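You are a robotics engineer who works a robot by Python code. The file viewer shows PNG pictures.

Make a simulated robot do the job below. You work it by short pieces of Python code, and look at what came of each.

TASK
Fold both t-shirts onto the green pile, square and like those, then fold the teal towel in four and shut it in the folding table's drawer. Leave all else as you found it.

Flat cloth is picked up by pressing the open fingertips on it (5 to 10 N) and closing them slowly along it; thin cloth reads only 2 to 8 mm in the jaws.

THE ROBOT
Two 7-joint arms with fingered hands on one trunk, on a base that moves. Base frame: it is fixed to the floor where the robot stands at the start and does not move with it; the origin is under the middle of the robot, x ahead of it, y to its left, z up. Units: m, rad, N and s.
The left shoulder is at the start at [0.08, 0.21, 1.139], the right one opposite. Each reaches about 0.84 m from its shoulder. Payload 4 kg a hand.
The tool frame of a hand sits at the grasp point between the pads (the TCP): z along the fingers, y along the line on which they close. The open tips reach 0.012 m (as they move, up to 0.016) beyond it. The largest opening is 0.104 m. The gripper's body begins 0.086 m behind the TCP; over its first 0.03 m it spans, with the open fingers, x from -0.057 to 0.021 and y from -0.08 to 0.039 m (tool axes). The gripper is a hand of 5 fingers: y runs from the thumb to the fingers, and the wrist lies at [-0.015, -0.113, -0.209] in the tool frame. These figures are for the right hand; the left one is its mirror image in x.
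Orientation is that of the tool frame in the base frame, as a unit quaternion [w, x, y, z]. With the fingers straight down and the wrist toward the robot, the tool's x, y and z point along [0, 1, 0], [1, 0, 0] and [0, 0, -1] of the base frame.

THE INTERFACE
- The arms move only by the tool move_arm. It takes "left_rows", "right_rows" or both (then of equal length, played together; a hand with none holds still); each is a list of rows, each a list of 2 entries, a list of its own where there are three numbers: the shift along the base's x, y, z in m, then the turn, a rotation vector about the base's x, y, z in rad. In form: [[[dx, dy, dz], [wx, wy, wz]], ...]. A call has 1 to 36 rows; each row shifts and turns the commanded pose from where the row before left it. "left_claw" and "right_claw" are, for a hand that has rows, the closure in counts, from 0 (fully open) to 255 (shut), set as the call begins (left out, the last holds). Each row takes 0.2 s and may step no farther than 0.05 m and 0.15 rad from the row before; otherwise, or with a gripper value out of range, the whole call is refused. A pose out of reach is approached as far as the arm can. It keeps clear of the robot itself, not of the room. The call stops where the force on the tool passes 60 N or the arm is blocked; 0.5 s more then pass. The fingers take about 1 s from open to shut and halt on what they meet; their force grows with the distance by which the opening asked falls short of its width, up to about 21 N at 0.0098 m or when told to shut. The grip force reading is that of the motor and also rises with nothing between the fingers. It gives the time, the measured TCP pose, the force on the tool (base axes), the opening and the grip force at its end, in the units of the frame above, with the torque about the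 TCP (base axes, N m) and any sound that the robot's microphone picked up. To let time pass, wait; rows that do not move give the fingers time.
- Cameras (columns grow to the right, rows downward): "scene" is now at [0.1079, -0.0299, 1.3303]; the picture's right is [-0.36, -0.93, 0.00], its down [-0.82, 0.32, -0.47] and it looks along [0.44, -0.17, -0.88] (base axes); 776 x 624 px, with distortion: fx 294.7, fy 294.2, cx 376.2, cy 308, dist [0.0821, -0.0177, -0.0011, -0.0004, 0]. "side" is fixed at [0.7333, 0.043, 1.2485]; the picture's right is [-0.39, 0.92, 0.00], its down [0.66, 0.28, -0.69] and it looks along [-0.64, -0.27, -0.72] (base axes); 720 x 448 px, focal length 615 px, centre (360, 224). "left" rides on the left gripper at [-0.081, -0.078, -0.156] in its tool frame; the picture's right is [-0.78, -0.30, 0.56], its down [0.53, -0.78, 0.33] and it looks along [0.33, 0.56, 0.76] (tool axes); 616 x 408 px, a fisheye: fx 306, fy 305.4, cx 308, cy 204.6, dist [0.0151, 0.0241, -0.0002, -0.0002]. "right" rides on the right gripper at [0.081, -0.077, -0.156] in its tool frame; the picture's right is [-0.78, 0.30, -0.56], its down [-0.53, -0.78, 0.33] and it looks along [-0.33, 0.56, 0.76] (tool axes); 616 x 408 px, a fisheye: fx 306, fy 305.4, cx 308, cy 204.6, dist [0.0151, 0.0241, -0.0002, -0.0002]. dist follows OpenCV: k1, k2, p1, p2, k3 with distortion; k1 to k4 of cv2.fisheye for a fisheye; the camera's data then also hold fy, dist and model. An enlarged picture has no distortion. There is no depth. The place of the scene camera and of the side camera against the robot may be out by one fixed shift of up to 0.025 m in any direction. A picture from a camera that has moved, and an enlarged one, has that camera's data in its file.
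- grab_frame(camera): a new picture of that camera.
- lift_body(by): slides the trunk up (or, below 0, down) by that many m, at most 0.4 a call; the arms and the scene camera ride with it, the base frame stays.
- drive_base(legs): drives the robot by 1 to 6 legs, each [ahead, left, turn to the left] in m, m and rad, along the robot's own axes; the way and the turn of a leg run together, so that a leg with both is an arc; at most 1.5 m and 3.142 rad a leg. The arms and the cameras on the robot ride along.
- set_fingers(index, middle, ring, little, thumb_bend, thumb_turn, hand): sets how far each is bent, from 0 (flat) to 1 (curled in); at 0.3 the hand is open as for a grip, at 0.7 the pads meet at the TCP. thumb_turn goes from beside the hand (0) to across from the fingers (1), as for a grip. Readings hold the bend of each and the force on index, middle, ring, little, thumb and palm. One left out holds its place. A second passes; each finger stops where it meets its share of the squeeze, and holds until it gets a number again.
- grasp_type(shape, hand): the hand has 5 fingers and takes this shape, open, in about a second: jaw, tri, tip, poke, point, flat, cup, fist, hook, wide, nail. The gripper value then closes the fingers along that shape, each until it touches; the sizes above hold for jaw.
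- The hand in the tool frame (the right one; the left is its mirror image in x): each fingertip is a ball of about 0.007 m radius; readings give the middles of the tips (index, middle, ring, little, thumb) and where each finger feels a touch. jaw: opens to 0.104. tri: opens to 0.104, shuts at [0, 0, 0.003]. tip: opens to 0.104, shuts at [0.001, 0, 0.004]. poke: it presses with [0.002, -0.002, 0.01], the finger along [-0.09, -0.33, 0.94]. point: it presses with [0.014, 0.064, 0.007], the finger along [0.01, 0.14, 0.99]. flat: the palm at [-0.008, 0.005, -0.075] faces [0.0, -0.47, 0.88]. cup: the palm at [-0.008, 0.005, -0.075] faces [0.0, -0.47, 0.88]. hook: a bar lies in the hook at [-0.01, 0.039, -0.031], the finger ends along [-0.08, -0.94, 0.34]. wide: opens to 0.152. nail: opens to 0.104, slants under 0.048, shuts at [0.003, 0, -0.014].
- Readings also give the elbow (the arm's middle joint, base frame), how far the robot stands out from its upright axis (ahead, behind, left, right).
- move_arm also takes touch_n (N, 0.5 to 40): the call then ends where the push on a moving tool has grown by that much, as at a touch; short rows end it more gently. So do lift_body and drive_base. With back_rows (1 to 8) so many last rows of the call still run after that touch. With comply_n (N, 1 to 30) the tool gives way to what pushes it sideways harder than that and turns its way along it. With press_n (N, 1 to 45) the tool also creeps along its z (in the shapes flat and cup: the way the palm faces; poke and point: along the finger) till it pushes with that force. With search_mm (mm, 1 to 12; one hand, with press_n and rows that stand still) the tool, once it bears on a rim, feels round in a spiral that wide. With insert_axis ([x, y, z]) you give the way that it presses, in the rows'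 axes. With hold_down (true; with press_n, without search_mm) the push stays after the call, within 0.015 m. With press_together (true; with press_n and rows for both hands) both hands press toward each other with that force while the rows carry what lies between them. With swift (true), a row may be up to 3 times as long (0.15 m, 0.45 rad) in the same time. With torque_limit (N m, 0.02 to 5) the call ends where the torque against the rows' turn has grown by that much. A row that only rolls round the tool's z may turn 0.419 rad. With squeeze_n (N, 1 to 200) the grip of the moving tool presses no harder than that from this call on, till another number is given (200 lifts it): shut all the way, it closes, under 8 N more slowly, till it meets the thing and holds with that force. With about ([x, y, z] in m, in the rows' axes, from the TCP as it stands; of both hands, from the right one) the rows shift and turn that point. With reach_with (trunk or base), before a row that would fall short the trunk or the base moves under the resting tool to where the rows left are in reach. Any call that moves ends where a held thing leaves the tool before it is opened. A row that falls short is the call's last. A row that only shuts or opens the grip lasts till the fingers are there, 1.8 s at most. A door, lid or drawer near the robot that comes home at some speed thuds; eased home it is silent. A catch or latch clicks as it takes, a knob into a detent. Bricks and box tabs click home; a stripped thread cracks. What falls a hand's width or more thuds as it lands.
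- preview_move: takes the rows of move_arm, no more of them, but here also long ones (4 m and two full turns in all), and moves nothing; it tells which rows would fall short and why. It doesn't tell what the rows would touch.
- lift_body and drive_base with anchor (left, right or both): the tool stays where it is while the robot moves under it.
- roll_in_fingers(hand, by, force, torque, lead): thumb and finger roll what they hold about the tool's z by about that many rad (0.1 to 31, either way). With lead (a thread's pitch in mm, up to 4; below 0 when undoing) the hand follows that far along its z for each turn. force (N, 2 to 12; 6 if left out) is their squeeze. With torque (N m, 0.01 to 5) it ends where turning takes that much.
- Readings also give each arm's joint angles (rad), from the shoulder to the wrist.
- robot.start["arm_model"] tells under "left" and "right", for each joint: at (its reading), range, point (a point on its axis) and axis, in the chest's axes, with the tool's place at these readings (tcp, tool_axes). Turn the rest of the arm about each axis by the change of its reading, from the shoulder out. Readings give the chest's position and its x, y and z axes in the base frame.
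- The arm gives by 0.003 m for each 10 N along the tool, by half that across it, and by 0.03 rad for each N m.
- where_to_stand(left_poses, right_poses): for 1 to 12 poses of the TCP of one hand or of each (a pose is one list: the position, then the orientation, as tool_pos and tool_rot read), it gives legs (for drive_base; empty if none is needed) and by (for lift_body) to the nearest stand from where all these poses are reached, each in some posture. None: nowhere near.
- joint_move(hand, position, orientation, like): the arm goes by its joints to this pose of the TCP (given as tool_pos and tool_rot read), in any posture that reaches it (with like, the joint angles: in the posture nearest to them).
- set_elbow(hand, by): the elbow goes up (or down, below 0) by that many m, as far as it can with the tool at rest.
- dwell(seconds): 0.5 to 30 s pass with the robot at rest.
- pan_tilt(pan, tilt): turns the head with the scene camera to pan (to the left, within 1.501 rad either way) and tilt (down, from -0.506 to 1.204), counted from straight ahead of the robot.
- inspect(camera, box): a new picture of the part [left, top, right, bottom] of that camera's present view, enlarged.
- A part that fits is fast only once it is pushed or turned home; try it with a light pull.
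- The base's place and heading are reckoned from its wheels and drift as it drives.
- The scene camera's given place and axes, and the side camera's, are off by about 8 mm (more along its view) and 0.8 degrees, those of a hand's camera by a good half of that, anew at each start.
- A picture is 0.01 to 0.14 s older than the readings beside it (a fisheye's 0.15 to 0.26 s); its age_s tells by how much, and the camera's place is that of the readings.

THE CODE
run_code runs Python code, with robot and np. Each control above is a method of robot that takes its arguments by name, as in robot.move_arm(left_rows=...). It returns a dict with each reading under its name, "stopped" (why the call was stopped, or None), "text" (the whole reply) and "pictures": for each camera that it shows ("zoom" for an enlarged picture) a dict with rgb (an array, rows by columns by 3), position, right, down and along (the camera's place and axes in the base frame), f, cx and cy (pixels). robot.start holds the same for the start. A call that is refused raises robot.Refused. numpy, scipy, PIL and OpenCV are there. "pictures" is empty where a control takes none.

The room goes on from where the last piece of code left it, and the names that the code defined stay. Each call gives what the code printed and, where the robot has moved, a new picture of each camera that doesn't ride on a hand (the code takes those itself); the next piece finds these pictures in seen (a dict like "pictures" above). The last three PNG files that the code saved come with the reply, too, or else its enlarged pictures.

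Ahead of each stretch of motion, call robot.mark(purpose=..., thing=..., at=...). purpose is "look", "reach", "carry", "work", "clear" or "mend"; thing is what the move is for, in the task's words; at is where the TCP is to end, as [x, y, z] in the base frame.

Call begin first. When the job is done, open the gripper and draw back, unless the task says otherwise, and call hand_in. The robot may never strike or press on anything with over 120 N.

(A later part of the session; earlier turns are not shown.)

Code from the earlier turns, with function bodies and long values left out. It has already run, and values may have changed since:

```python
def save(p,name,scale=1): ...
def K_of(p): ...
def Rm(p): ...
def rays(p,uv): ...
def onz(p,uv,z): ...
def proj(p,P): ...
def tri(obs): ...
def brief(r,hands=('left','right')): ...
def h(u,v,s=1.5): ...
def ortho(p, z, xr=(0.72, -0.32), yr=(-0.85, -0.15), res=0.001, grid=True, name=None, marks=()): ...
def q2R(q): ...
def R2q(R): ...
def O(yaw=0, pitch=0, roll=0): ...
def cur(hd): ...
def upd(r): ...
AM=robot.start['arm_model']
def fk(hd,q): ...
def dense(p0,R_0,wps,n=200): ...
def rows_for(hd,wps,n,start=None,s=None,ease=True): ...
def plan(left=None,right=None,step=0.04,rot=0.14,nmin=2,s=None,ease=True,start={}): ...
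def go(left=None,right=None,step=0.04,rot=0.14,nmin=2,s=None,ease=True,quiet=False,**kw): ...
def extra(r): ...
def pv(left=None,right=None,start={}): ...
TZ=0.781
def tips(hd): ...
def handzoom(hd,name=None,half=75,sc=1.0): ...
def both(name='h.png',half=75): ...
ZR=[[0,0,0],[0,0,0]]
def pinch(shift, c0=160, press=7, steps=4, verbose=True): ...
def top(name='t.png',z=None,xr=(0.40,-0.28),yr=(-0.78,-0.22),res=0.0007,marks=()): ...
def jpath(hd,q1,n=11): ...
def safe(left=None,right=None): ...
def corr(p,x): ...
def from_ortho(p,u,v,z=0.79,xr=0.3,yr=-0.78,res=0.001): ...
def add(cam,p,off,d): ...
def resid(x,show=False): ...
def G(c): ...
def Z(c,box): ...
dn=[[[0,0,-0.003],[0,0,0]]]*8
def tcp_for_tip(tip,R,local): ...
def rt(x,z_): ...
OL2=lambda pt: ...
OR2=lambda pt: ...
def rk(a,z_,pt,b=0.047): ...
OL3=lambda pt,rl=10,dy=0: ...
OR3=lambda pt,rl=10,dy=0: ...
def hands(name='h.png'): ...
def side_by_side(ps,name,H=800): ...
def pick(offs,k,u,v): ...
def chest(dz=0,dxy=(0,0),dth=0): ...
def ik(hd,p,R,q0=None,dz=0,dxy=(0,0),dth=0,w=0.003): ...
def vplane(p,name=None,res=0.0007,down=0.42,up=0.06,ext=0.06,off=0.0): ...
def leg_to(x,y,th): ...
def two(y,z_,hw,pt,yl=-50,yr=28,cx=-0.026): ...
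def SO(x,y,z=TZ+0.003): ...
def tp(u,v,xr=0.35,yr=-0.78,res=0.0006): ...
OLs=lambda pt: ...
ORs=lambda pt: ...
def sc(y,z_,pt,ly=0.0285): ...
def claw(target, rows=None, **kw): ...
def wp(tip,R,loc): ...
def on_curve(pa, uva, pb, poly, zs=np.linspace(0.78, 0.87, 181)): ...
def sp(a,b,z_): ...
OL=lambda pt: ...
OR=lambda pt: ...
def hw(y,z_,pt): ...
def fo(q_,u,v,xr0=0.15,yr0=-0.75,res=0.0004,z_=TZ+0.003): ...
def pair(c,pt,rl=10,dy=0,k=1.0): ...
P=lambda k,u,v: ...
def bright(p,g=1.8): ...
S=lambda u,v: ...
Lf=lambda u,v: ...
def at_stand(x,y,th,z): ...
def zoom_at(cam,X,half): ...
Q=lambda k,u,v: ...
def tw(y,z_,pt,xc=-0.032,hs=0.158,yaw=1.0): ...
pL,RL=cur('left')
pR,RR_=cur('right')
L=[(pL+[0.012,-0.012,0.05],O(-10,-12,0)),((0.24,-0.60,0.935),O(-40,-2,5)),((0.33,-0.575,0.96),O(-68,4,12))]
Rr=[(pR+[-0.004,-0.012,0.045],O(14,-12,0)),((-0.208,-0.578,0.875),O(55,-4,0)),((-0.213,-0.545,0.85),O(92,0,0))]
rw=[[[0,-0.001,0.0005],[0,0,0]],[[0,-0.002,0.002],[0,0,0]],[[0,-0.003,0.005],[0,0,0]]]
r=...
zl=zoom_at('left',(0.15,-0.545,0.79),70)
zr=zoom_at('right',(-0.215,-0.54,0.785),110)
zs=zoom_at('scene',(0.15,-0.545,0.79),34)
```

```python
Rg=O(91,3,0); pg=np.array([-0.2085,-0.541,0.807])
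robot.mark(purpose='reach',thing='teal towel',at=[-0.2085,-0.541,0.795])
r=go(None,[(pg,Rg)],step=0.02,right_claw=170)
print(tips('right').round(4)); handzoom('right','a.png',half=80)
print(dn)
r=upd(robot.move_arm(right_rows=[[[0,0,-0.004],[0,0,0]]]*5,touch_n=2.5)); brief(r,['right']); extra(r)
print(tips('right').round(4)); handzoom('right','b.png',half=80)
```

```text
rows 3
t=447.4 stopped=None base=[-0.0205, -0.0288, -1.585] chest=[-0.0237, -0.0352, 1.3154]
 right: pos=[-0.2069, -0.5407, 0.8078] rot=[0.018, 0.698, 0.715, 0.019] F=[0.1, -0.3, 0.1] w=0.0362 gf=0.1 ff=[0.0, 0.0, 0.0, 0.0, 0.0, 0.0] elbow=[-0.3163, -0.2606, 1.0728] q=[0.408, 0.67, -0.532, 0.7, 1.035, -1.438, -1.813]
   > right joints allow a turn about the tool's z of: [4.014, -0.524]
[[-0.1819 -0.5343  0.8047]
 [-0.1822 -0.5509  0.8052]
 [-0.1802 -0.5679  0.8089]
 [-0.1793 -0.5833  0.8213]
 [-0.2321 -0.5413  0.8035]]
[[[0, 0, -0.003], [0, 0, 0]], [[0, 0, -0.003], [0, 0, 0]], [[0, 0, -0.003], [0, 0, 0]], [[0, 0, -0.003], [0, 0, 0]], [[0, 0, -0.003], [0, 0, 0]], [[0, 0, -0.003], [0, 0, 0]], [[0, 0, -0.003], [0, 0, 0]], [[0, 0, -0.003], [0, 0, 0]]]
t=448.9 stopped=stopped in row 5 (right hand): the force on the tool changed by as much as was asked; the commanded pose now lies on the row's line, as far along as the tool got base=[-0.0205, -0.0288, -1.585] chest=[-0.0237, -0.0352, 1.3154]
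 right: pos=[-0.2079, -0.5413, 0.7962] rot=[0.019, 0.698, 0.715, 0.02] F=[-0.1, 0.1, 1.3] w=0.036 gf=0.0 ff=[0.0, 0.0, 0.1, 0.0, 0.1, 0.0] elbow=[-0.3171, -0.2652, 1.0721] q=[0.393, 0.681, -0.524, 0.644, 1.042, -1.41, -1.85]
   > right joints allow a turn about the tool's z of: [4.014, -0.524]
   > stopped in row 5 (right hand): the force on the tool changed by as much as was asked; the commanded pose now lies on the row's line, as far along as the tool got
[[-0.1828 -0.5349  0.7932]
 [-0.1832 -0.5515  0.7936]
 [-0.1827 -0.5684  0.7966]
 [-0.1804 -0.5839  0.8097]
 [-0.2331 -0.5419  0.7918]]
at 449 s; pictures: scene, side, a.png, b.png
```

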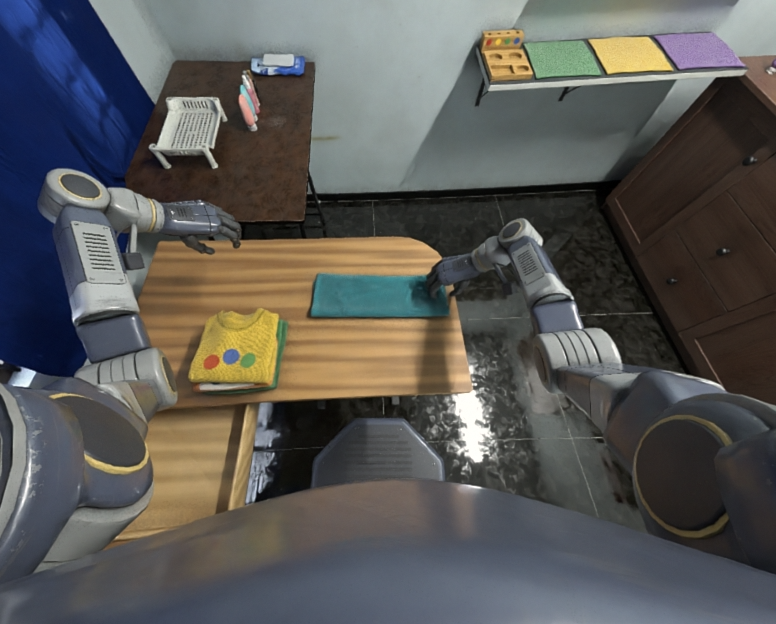

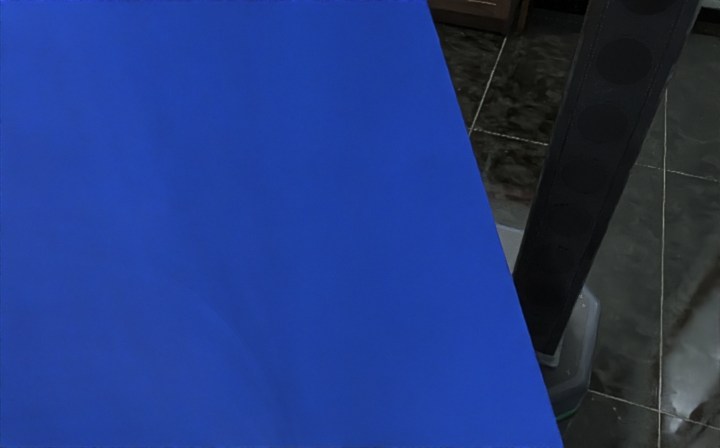

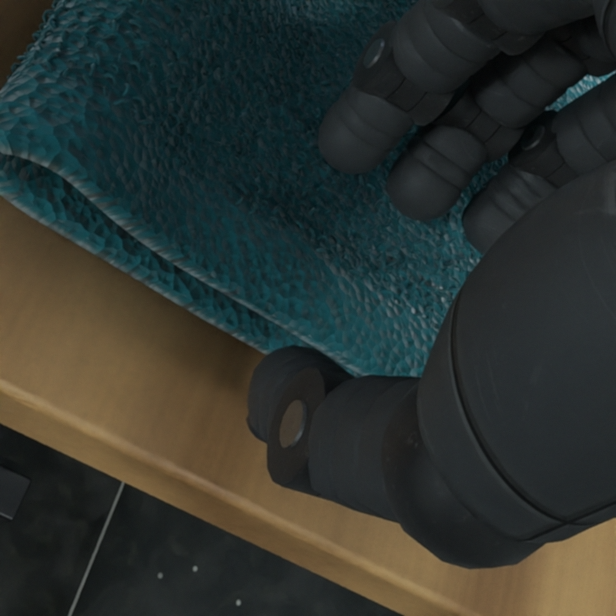

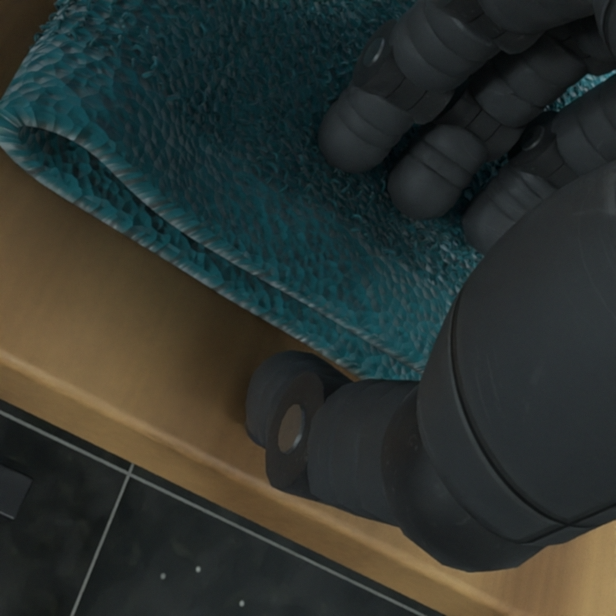

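```python
robot.mark(purpose='reach',thing='teal towel',at=[-0.195,-0.541,0.793])
r=pinch({'right':(0.013,0.0)},c0=170,press=7,steps=3)
if r['right_grasp_force']<5: r=claw({'right':255})
brief(r,['right']); handzoom('right','a.png',half=90); q=top('t.png',xr=(0.30,-0.30),yr=(-0.72,-0.30))
```

```text
t=450.0 stopped=None base=[-0.0205, -0.0288, -1.585] chest=[-0.0224, -0.0336, 1.3148]
 right: pos=[-0.2073, -0.5419, 0.7945] rot=[0.02, 0.698, 0.715, 0.02] F=[0.7, 0.2, 4.5] w=0.0363 gf=0.0 ff=[0.1, 0.0, 0.0, 0.0, 0.1, 0.0] elbow=[-0.3108, -0.266, 1.07] q=[0.389, 0.684, -0.522, 0.63, 1.047, -1.405, -1.859]
   > right joints allow a turn about the tool's z of: [3.84, -0.524]
198 450.9 None [('right', [-0.203, -0.5417, 0.7938], [2.0, 0.5, 5.0], 0.0234, 9.7, [0.0, 0.0, 0.0, 0.0, 0.0, 0.0])]
226 452.1 None [('right', [-0.1992, -0.5416, 0.7944], [-1.0, 0.6, 7.5], 0.0138, 8.1, [0.1, 0.0, 0.0, 0.0, 0.0, 0.0])]
255 453.1 None [('right', [-0.1956, -0.5402, 0.7952], [-1.1, -0.4, 7.3], 0.0082, 21.4, [0.0, 0.0, 0.1, 0.0, 0.1, 0.1])]
t=453.1 stopped=None base=[-0.0205, -0.0288, -1.585] chest=[-0.0225, -0.0335, 1.3148]
 right: pos=[-0.1956, -0.5402, 0.7952] rot=[0.02, 0.698, 0.716, 0.019] F=[-1.1, -0.4, 7.3] w=0.0082 gf=21.4 ff=[0.0, 0.0, 0.1, 0.0, 0.1, 0.1] elbow=[-0.3098, -0.2669, 1.0676] q=[0.368, 0.67, -0.522, 0.651, 1.042, -1.391, -1.833]
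at 453 s; pictures: scene, side, a.png, t.png
```

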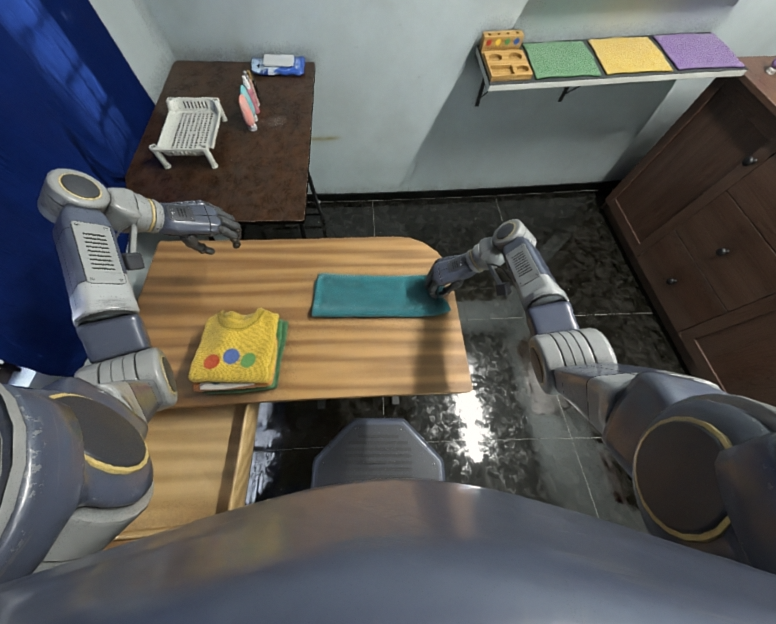

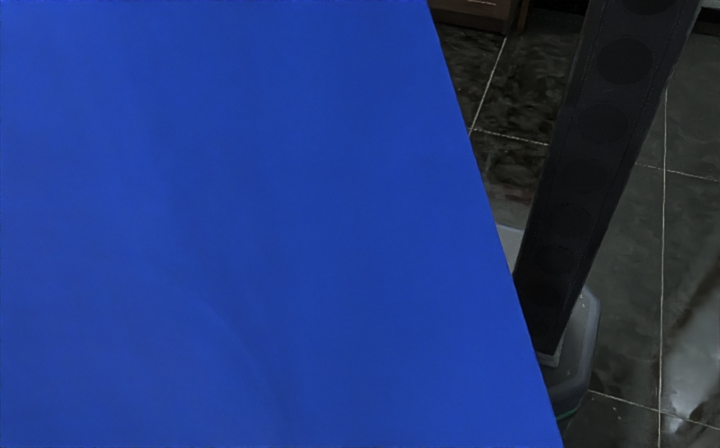

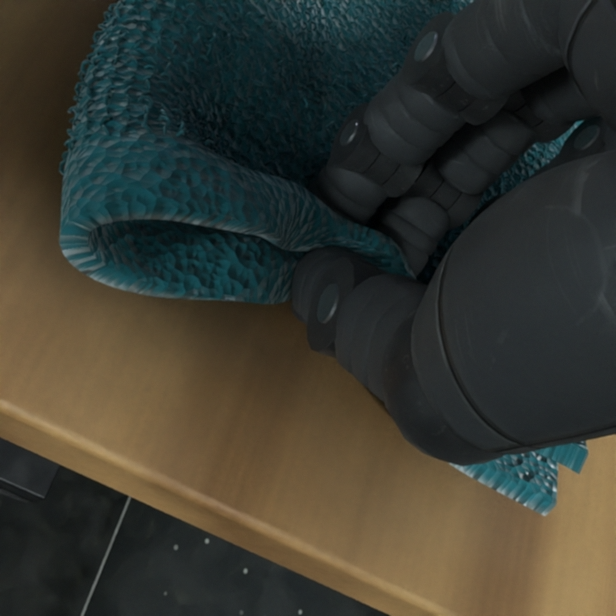

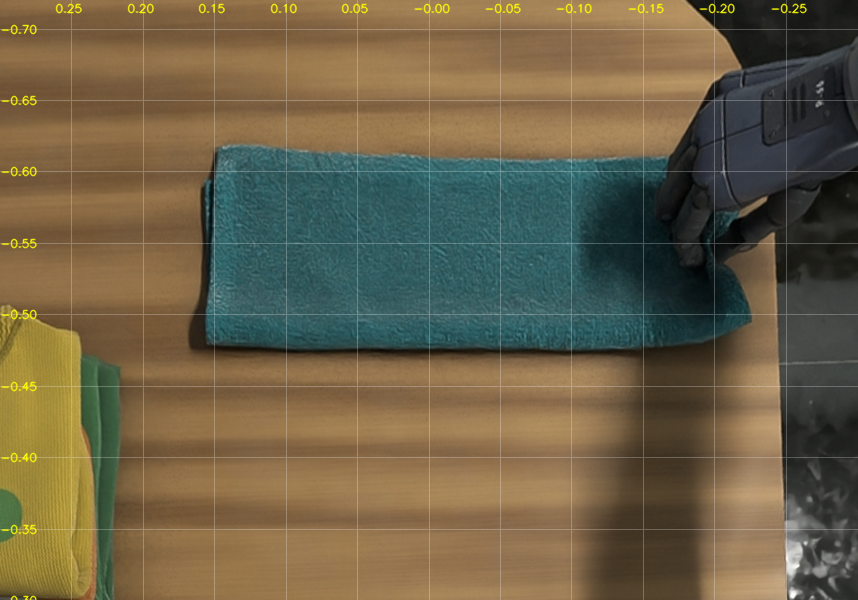

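```python
A1=[((-0.188,-0.540,0.832),O(91,3,0)),((-0.155,-0.540,0.893),O(91,2,0)),((-0.095,-0.540,0.937),O(91,0,0)),((-0.025,-0.540,0.95),O(90,-3,-1))]
for pt_,rl_ in ((-18,-3),(-14,-5),(-10,-5),(-8,-3)):
    A2=[((0.045,-0.54,0.93),O(90,pt_*0.5,rl_*0.5)),((0.105,-0.54,0.88),O(90,pt_*0.85,rl_*.85)),((0.135,-0.54,0.818),O(90,pt_,rl_))]
    print(pt_,rl_,safe(None,A1+A2))
robot.mark(purpose='work',thing='teal towel',at=[0.135,-0.54,0.818])
if safe(None,A1):
    r=go(None,A1,step=0.025,s=[0,.2,.48,.75,1])
    q=top('t.png',xr=(0.30,-0.30),yr=(-0.72,-0.30)); hands('a.png')
```

```text
PREVIEW: right hand would fall short: row 5 (row 5: joint 4 at its end (1 is at the shoulder); short by 0.009 m and 0.017 rad; the last pose is in reach with the trunk moved by -0.05 m; with reach_with the robot looks for a place from which the rows are in reach)
right fingertips at the last pose, as now bent (base frame): [[0.144, -0.534, 0.809], [0.144, -0.552, 0.809], [0.142, -0.567, 0.814], [0.148, -0.582, 0.826], [0.13, -0.539, 0.815]]
-18 -3 False
-14 -5 True
-10 -5 True
-8 -3 True
rows 15
t=456.9 stopped=None base=[-0.0205, -0.0288, -1.585] chest=[-0.0227, -0.0347, 1.3146]
 right: pos=[-0.0224, -0.5406, 0.9463] rot=[-0.013, 0.707, 0.706, -0.024] F=[-0.2, 0.4, 0.6] w=0.0023 gf=20.9 ff=[0.0, 0.0, 0.1, 0.0, 0.1, 0.0] elbow=[-0.2631, -0.2928, 1.0796] q=[0.068, 0.726, -0.578, 1.166, 0.901, -1.492, -1.079]
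   > right joints allow a turn about the tool's z of: [3.665, -1.222]
at 457 s; pictures: scene, side, t.png, a.png
```

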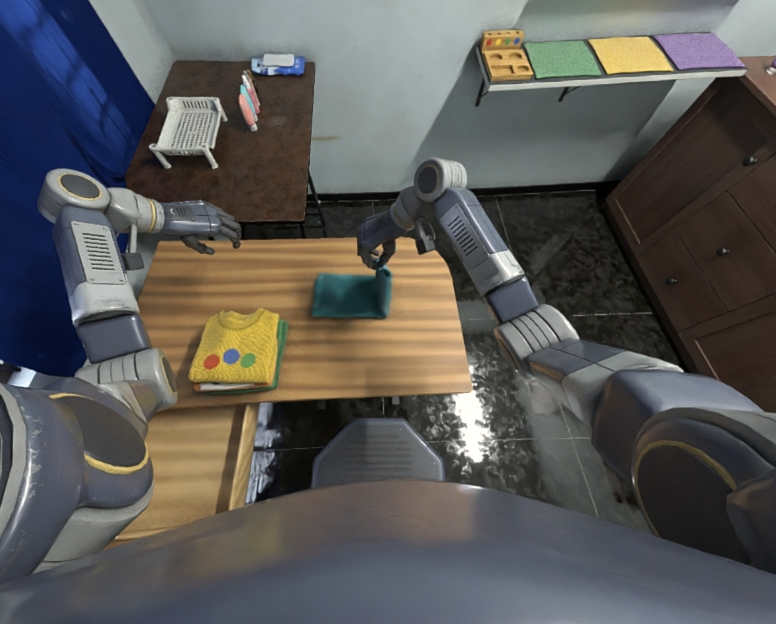

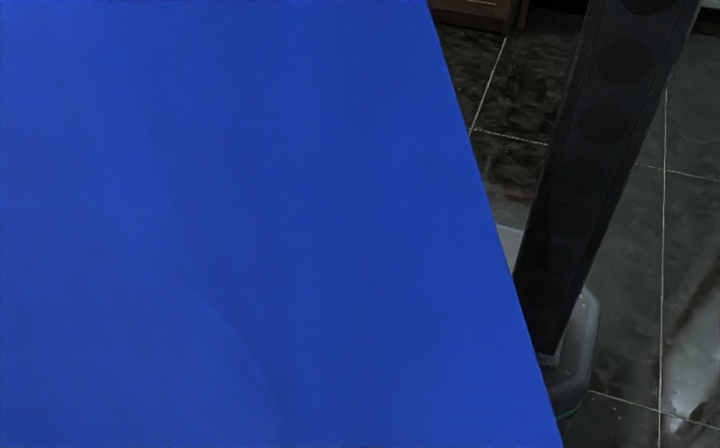

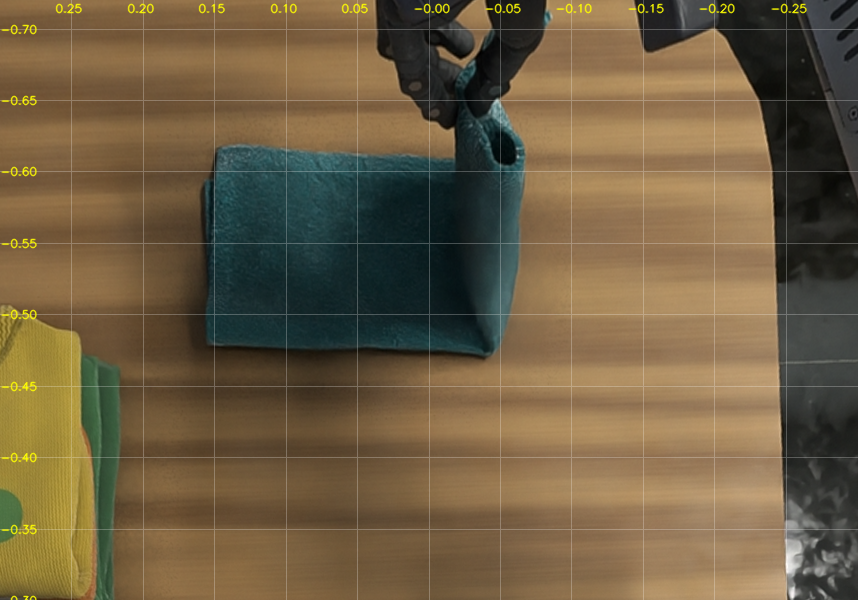

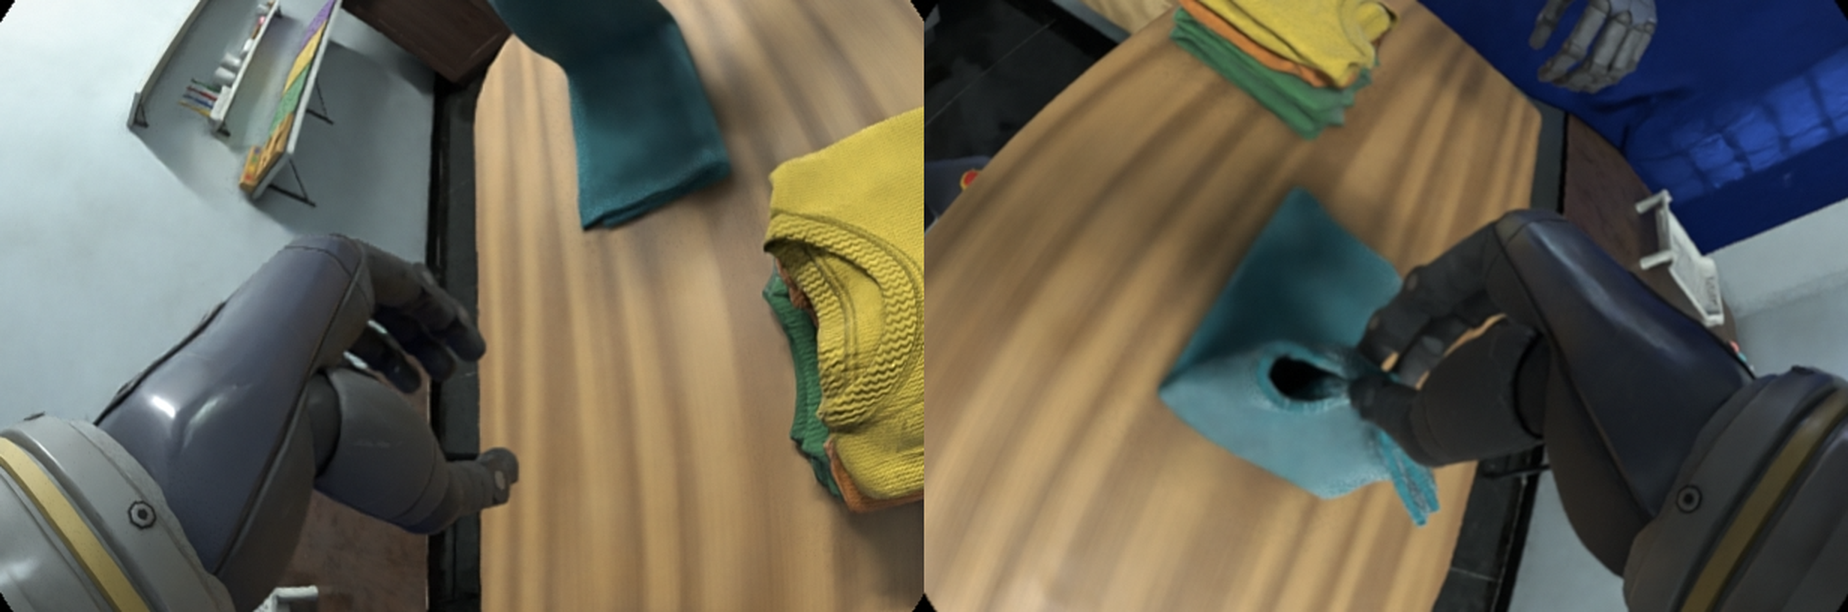

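```python
A2=[((0.045,-0.541,0.927),O(90,-8,-2.5)),((0.102,-0.542,0.88),O(90,-12,-4)),((0.132,-0.543,0.822),O(90,-14,-5))]
if safe(None,A2):
    r=go(None,A2,step=0.022,s=[0,.33,.68,1])
    q=top('t.png',xr=(0.30,-0.20),yr=(-0.72,-0.36),res=0.0006)
    zl=zoom_at('left',(0.14,-0.545,0.80),75); zr=handzoom('right',half=120)
    o=side_by_side([bright(zl,1.2),bright(zr,1.3)],'a.png',800)
```

```text
rows 13
t=461.0 stopped=None base=[-0.0204, -0.0288, -1.585] chest=[-0.0228, -0.0342, 1.3159]
 right: pos=[0.1303, -0.5432, 0.8225] rot=[-0.055, 0.699, 0.703, -0.117] F=[0.0, -0.7, -0.3] w=0.0023 gf=21.6 ff=[0.0, 0.0, 0.1, 0.0, 0.0, 0.1] elbow=[-0.1283, -0.3239, 1.1337] q=[-0.525, 0.977, -0.628, 0.325, 0.852, -0.944, -1.037]
   > right joints allow a turn about the tool's z of: [1.745, 0.0]
at 461 s; pictures: scene, side, t.png, a.png
```

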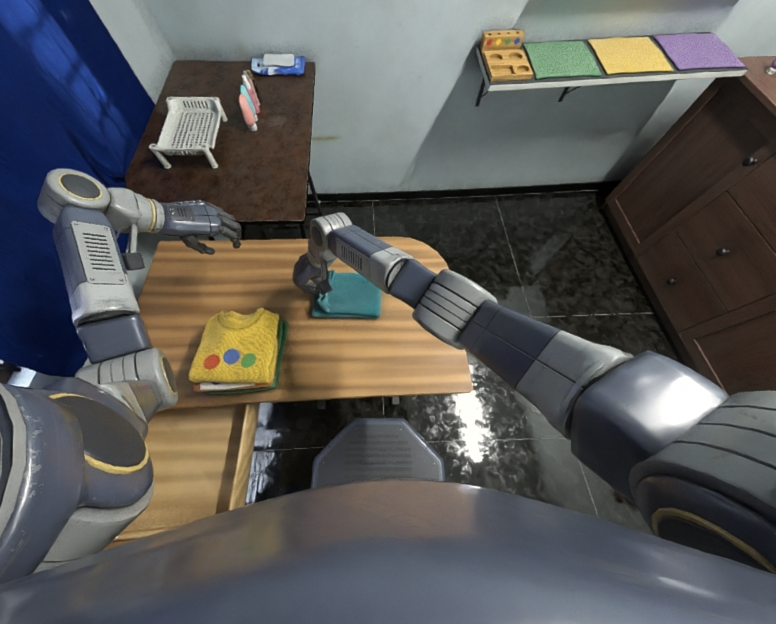

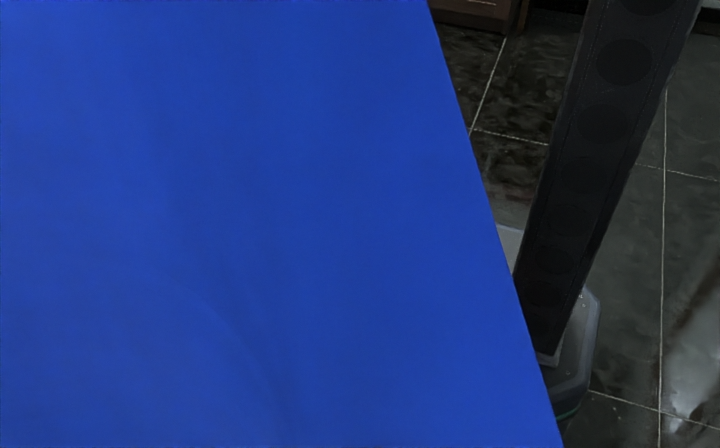

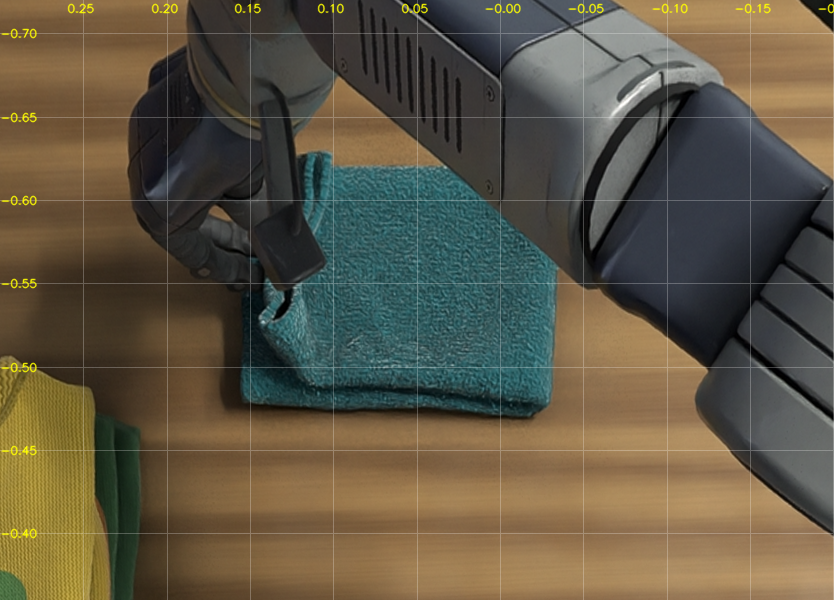

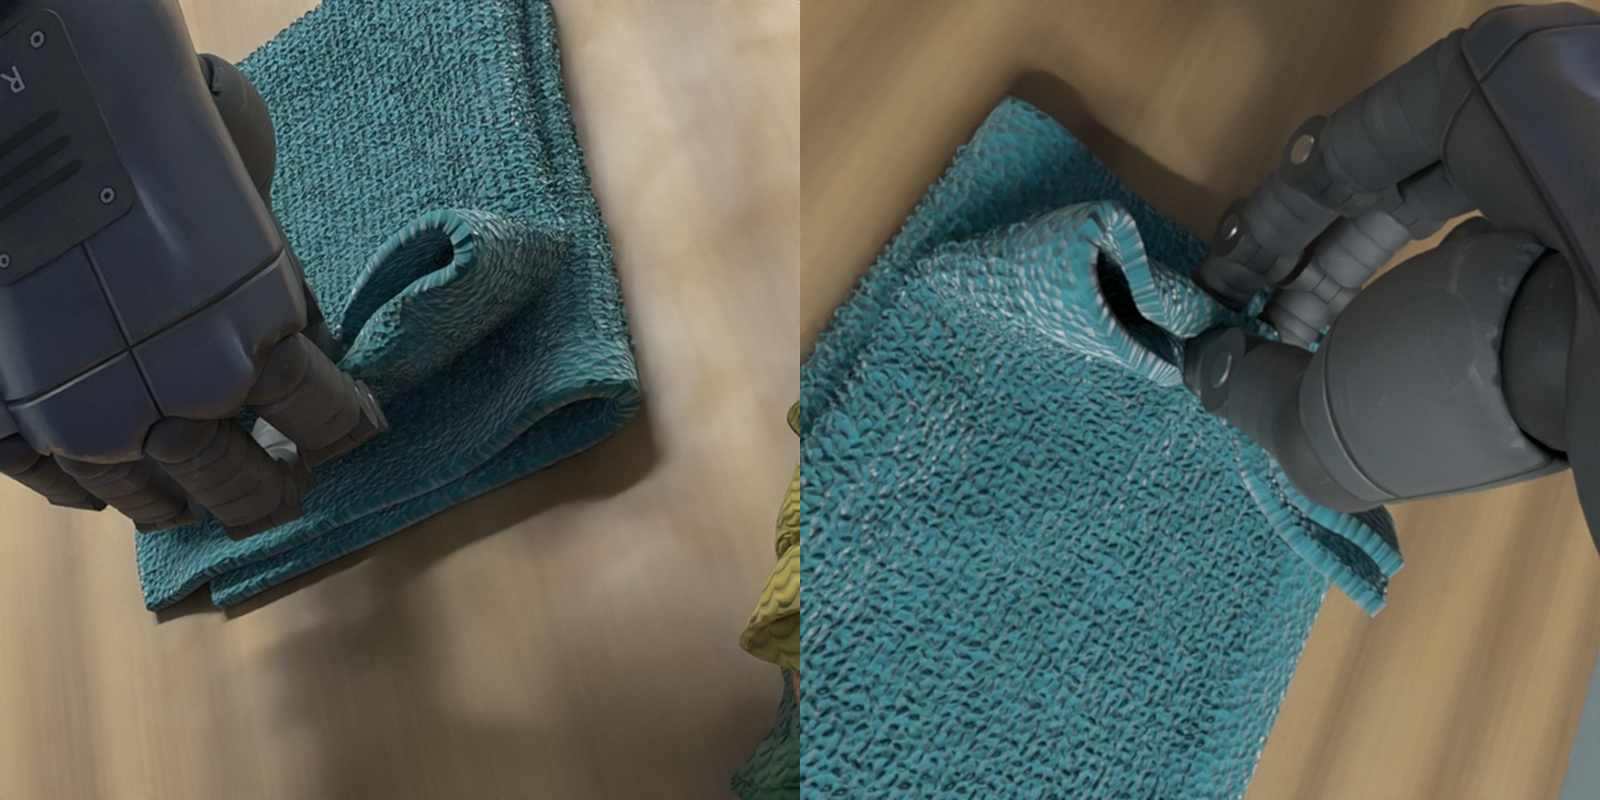

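```python
B1=[((0.148,-0.543,0.822),O(90,-9,-5)),((0.172,-0.543,0.826),O(90,-3,-5)),((0.185,-0.543,0.842),O(90,2,-5))]
print(safe(None,B1))
robot.mark(purpose='clear',thing='teal towel',at=[0.185,-0.543,0.842])
pl_=plan(None,B1,0.009,0.14,2,None,False); rows=pl_['right_rows']; print(len(rows))
rows=[ZR]+rows
r=upd(robot.move_arm(right_rows=rows,right_claw=180)); brief(r,['right']); extra(r)
q=top('t.png',xr=(0.30,-0.20),yr=(-0.72,-0.36),res=0.0006)
zl=zoom_at('left',(0.14,-0.545,0.80),75); zr=handzoom('right',half=140)
o=side_by_side([bright(zl,1.2),bright(zr,1.3)],'a.png',800)
```

```text
True
9
t=464.4 stopped=None base=[-0.0205, -0.0288, -1.585] chest=[-0.0226, -0.0343, 1.3159]
 right: pos=[0.185, -0.5422, 0.8417] rot=[0.042, 0.705, 0.707, -0.018] F=[0.1, -0.1, -0.2] w=0.031 gf=0.0 ff=[0.1, 0.0, 0.0, 0.0, 0.0, 0.0] elbow=[-0.124, -0.3129, 1.1286] q=[-0.545, 0.96, -0.454, 0.309, 1.044, -0.838, -1.279]
   > right joints allow a turn about the tool's z of: [1.92, 0.0]
at 464 s; pictures: scene, side, t.png, a.png
```

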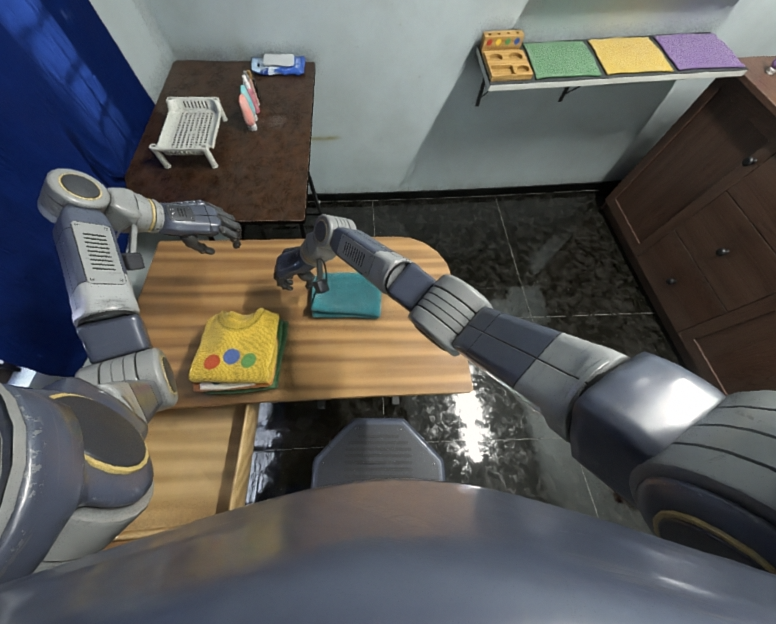

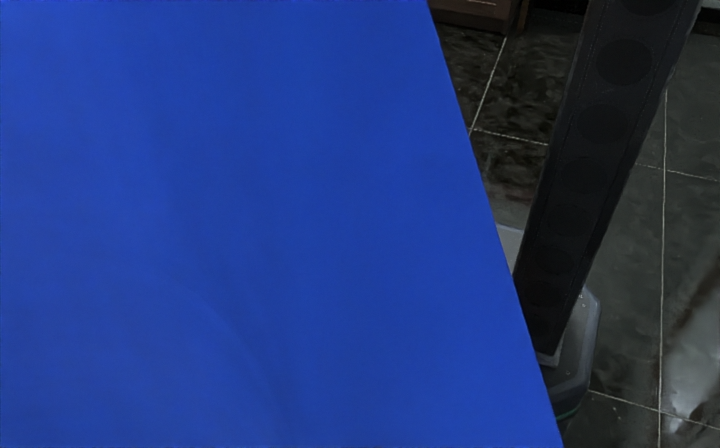

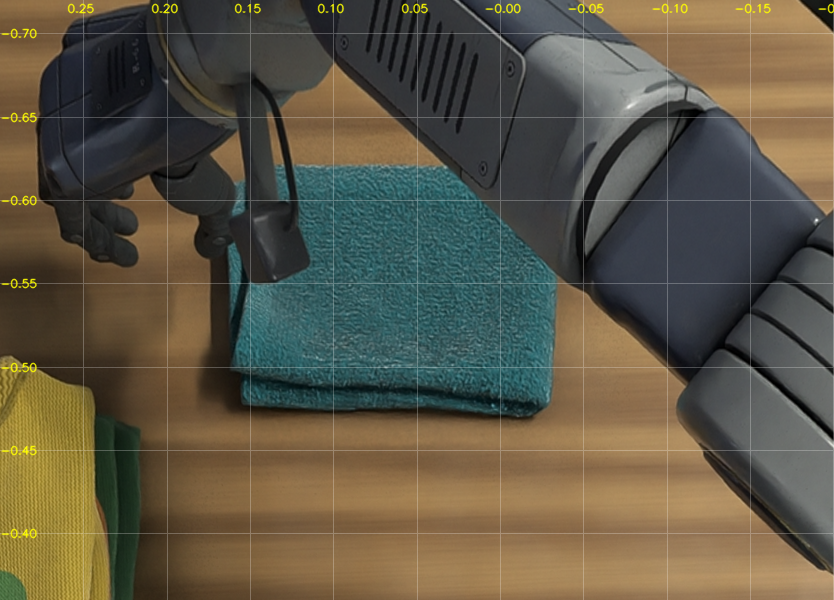

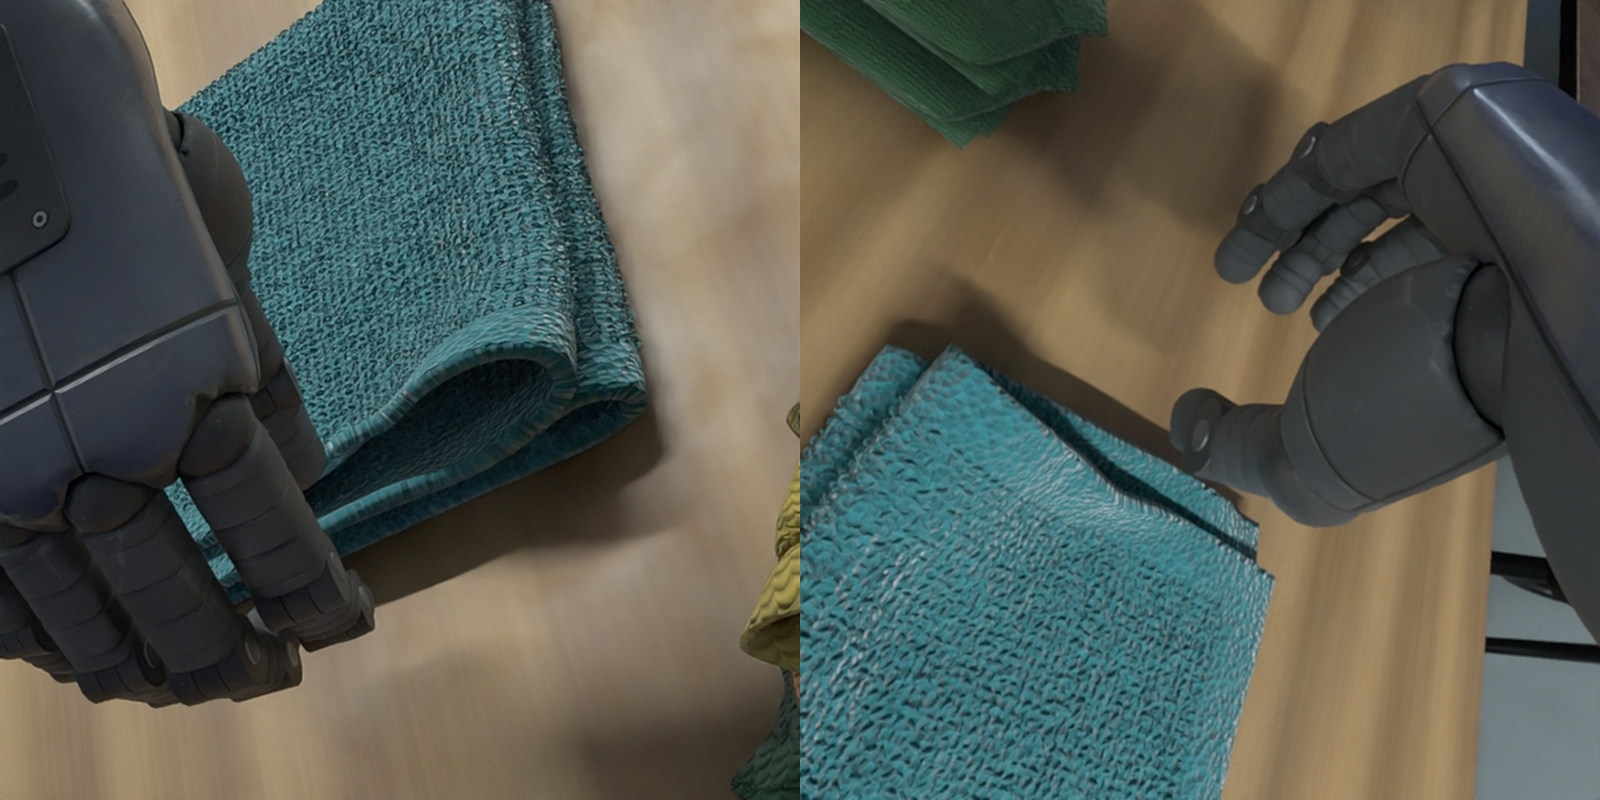

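```python
def chain(hd,W_,q0=None,**kw):
    for p_,R_ in W_:
        q0,e,el,wr=ik(hd,p_,R_,q0=q0,**kw); print(hd,np.round(p_,3),q0.round(2),round(e,4),el.round(2),wr.round(2))
    return q0
Rr=[((0.16,-0.54,0.90),O(88,4,-5)),((-0.04,-0.52,0.965),O(62,12,-3)),((-0.20,-0.50,0.985),O(35,20,0)),((-0.28,-0.49,0.99),O(18,25,0))]
L=[((0.33,-0.575,0.96),O(-68,4,12)),((0.29,-0.57,0.945),O(-74,5,9)),((0.195,-0.555,0.89),O(-86,6,3)),((0.146,-0.548,0.842),O(-90,6,0))]
print(safe(L,Rr)); chain('right',Rr)
q0=chain('left',L+[((0.14,-0.548,0.797),O(-90,6,0)),((0.11,-0.545,0.86),O(-90,6,0)),((0.05,-0.545,0.95),O(-88,6,3)),((0.03,-0.545,1.0),O(-80,6,5)),((0.08,-0.545,1.06),O(-50,10,5)),((0.12,-0.53,1.10),O(-10,12,0))])
for th_,zc in ((-0.52,1.315),(-0.52,1.27),(-0.4,1.3)):
    kw=at_stand(-0.02,-0.03,th_,zc); print(th_,zc)
    chain('left',[((0.49,-0.14,1.10),O(50,12,0)),((0.50,-0.13,0.98),O(80,8,0)),((0.525,-0.125,0.85),O(92,5,0)),((0.47,-0.125,0.80),O(92,5,0)),((0.40,-0.127,0.75),O(92,5,0)),((0.37,-0.128,0.69),O(92,5,0)),((0.37,-0.12,0.82),O(85,5,0)),((0.43,0.09,0.82),O(45,10,0)),((0.44,0.09,0.72),O(30,20,0)),((0.445,-0.05,0.72),O(30,20,0)),((0.45,-0.20,0.72),O(30,20,0))],q0=q0,**kw)
```

```text
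True
right [ 0.16 -0.54  0.9 ] [-0.38  0.82 -0.49  0.75  0.9  -1.01 -1.04] 0.0001 [-0.17 -0.31  1.1 ] [ 0.03 -0.53  1.1 ]
right [-0.04  -0.52   0.965] [ 0.03  0.31 -0.25  1.62  0.68 -1.3  -0.84] 0.0001 [-0.24 -0.18  1.02] [-0.18 -0.45  1.15]
right [-0.2   -0.5    0.985] [ 0.29  0.04  0.01  1.9   0.77 -1.29 -0.88] 0.0 [-0.23 -0.1   1.02] [-0.31 -0.36  1.14]
right [-0.28 -0.49  0.99] [ 0.4  -0.08  0.12  1.96  0.82 -1.14 -0.89] 0.0 [-0.21 -0.07  1.02] [-0.35 -0.31  1.13]
left [ 0.33  -0.575  0.96 ] [ 0.84  0.72 -0.45  1.13  1.02 -1.58 -1.58] 0.0 [ 0.33 -0.23  1.08] [ 0.44 -0.5   1.16]
left [ 0.29  -0.57   0.945] [ 0.78  0.71 -0.48  1.1   1.05 -1.61 -1.6 ] 0.0 [ 0.32 -0.24  1.08] [ 0.41 -0.52  1.14]
left [ 0.195 -0.555  0.89 ] [ 0.61  0.67 -0.55  0.98  1.08 -1.58 -1.66] 0.0 [ 0.29 -0.25  1.07] [ 0.33 -0.55  1.09]
left [ 0.146 -0.548  0.842] [ 0.47  0.67 -0.57  0.82  1.1  -1.49 -1.72] 0.0 [ 0.27 -0.26  1.07] [ 0.28 -0.56  1.04]
left [ 0.14  -0.548  0.797] [ 0.41  0.68 -0.56  0.63  1.12 -1.38 -1.84] 0.0 [ 0.26 -0.27  1.07] [ 0.27 -0.56  0.99]
left [ 0.11  -0.545  0.86 ] [ 0.43  0.63 -0.58  0.93  1.08 -1.48 -1.6 ] 0.0 [ 0.26 -0.26  1.06] [ 0.24 -0.56  1.06]
left [ 0.05  -0.545  0.95 ] [ 0.37  0.63 -0.58  1.26  1.05 -1.53 -1.27] 0.0 [ 0.25 -0.26  1.06] [ 0.18 -0.54  1.15]
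left [ 0.03  -0.545  1.   ] [ 0.34  0.62 -0.57  1.46  0.96 -1.51 -1.01] 0.0 [ 0.25 -0.26  1.06] [ 0.16 -0.52  1.2 ]
left [ 0.08  -0.545  1.06 ] [ 0.4   0.51 -0.48  1.81  0.69 -1.51 -0.55] 0.0 [ 0.24 -0.23  1.04] [ 0.19 -0.45  1.25]
left [ 0.12 -0.53  1.1 ] [ 0.31  0.44 -0.45  2.08  0.16 -1.61  0.11] 0.0001 [ 0.23 -0.22  1.04] [ 0.16 -0.38  1.28]
-0.52 1.315
left [ 0.49 -0.14  1.1 ] [ 0.35  0.45 -0.42  2.07  0.22 -1.61  0.05] 0.0 [0.26 0.1  1.04] [ 0.38 -0.03  1.28]
left [ 0.5  -0.13  0.98] [ 0.23  0.21 -0.52  1.87 -0.35 -1.4   0.6 ] 0.0001 [0.2  0.11 1.02] [ 0.36 -0.09  1.17]
left [ 0.525 -0.125  0.85 ] [ 0.21  0.19 -0.52  1.44 -0.49 -1.15  0.97] 0.0 [0.19 0.11 1.02] [ 0.39 -0.11  1.05]
left [ 0.47  -0.125  0.8  ] [ 0.18  0.05 -0.55  1.41 -0.64 -1.06  1.14] 0.0 [0.15 0.12 1.01] [ 0.34 -0.11  1.  ]
left [ 0.4   -0.127  0.75 ] [ 0.12 -0.08 -0.62  1.34 -0.81 -1.02  1.4 ] 0.0 [0.12 0.13 1.02] [ 0.27 -0.12  0.95]
left [ 0.37  -0.128  0.69 ] [ 0.06 -0.04 -0.69  1.1  -0.9  -0.96  1.67] 0.0 [0.13 0.13 1.02] [ 0.24 -0.12  0.89]
left [ 0.37 -0.12  0.82] [ 0.05 -0.24 -0.53  1.68 -0.77 -1.07  1.11] 0.0001 [0.07 0.16 1.03] [ 0.24 -0.09  1.02]
left [0.43 0.09 0.82] [ 0.51 -0.26  0.36  1.67  0.9  -1.16 -1.38] 0.0003 [0.05 0.1  1.03] [0.34 0.2  1.01]
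left [0.44 0.09 0.72] [ 0.66  0.04  0.48  1.    1.01 -1.35 -2.07] 0.0001 [0.14 0.1  1.01] [0.36 0.25 0.88]
left [ 0.445 -0.05   0.72 ] [ 0.42 -0.09  0.1   1.11  1.25 -0.88 -1.85] 0.0001 [0.1  0.11 1.02] [0.37 0.11 0.88]
left [ 0.45 -0.2   0.72] [ 0.08  0.07 -0.15  0.97  1.36 -0.39 -1.6 ] 0.0001 [0.15 0.11 1.01] [ 0.37 -0.04  0.88]
-0.52 1.27
left [ 0.49 -0.14  1.1 ] [ 0.31  0.61 -0.39  2.08  0.27 -1.77  0.11] 0.0 [0.3  0.08 1.01] [ 0.38 -0.03  1.28]
left [ 0.5  -0.13  0.98] [ 0.21  0.32 -0.52  1.93 -0.31 -1.57  0.58] 0.0001 [0.23 0.09 0.98] [ 0.36 -0.09  1.17]
left [ 0.525 -0.125  0.85 ] [ 0.21  0.22 -0.52  1.57 -0.45 -1.28  0.9 ] 0.0 [0.2  0.1  0.97] [ 0.39 -0.11  1.05]
left [ 0.47  -0.125  0.8  ] [ 0.18  0.05 -0.55  1.56 -0.59 -1.18  1.04] 0.0 [0.15 0.12 0.97] [ 0.34 -0.11  1.  ]
left [ 0.4   -0.127  0.75 ] [ 0.12 -0.11 -0.61  1.51 -0.77 -1.12  1.27] 0.0 [0.11 0.14 0.97] [ 0.27 -0.12  0.95]
left [ 0.37  -0.128  0.69 ] [ 0.09 -0.11 -0.65  1.31 -0.87 -1.03  1.51] 0.0 [0.11 0.14 0.97] [ 0.24 -0.12  0.89]
left [ 0.37 -0.12  0.82] [ 0.07 -0.24 -0.57  1.83 -0.73 -1.19  1.01] 0.0001 [0.08 0.16 0.98] [ 0.24 -0.09  1.02]
left [0.43 0.09 0.82] [ 0.57 -0.25  0.33  1.82  0.86 -1.28 -1.28] 0.0003 [0.06 0.1  0.98] [0.34 0.21 1.01]
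left [0.44 0.09 0.72] [ 0.66 -0.03  0.43  1.22  1.03 -1.41 -1.92] 0.0001 [0.12 0.1  0.97] [0.36 0.25 0.88]
left [ 0.445 -0.05   0.72 ] [ 0.46 -0.15  0.06  1.32  1.14 -0.93 -1.67] 0.0001 [0.08 0.11 0.98] [0.37 0.11 0.88]
left [ 0.45 -0.2   0.72] [ 0.17  0.01 -0.23  1.19  1.02 -0.46 -1.24] 0.0001 [0.13 0.12 0.97] [ 0.37 -0.04  0.88]
-0.4 1.3
left [ 0.49 -0.14  1.1 ] [ 0.22  0.57 -0.46  1.98  0.25 -1.61  0.12] 0.0 [0.28 0.11 1.04] [ 0.38 -0.03  1.28]
left [ 0.5  -0.13  0.98] [ 0.11  0.34 -0.56  1.79 -0.31 -1.45  0.65] 0.0001 [0.21 0.11 1.01] [ 0.36 -0.09  1.17]
left [ 0.525 -0.125  0.85 ] [ 0.08  0.3  -0.56  1.38 -0.44 -1.2   1.  ] 0.0 [0.2  0.12 1.01] [ 0.39 -0.11  1.05]
left [ 0.47  -0.125  0.8  ] [ 0.05  0.15 -0.6   1.37 -0.58 -1.13  1.15] 0.0 [0.16 0.13 1.  ] [ 0.34 -0.11  1.  ]
left [ 0.4   -0.127  0.75 ] [-0.01  0.02 -0.66  1.32 -0.73 -1.09  1.38] 0.0 [0.13 0.14 1.  ] [ 0.27 -0.12  0.95]
left [ 0.37  -0.128  0.69 ] [-0.08  0.04 -0.72  1.1  -0.81 -1.02  1.64] 0.0 [0.13 0.14 1.  ] [ 0.24 -0.12  0.89]
left [ 0.37 -0.12  0.82] [-0.04 -0.14 -0.59  1.67 -0.71 -1.15  1.09] 0.0001 [0.08 0.16 1.  ] [ 0.24 -0.09  1.02]
left [0.43 0.09 0.82] [ 0.44 -0.22  0.25  1.7   0.83 -1.16 -1.28] 0.0003 [0.05 0.12 1.01] [0.34 0.2  1.01]
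left [0.44 0.09 0.72] [ 0.55  0.03  0.35  1.06  1.04 -1.3  -1.97] 0.0001 [0.12 0.12 1.  ] [0.36 0.25 0.88]
left [ 0.445 -0.05   0.72 ] [ 0.3  -0.05  0.03  1.14  1.21 -0.84 -1.74] 0.0001 [0.1  0.13 1.  ] [0.37 0.11 0.88]
left [ 0.45 -0.2   0.72] [-0.06  0.13 -0.17  0.96  1.24 -0.38 -1.44] 0.0001 [0.15 0.12 1.  ] [ 0.37 -0.04  0.88]
at 464 s; pictures: scene, side
```

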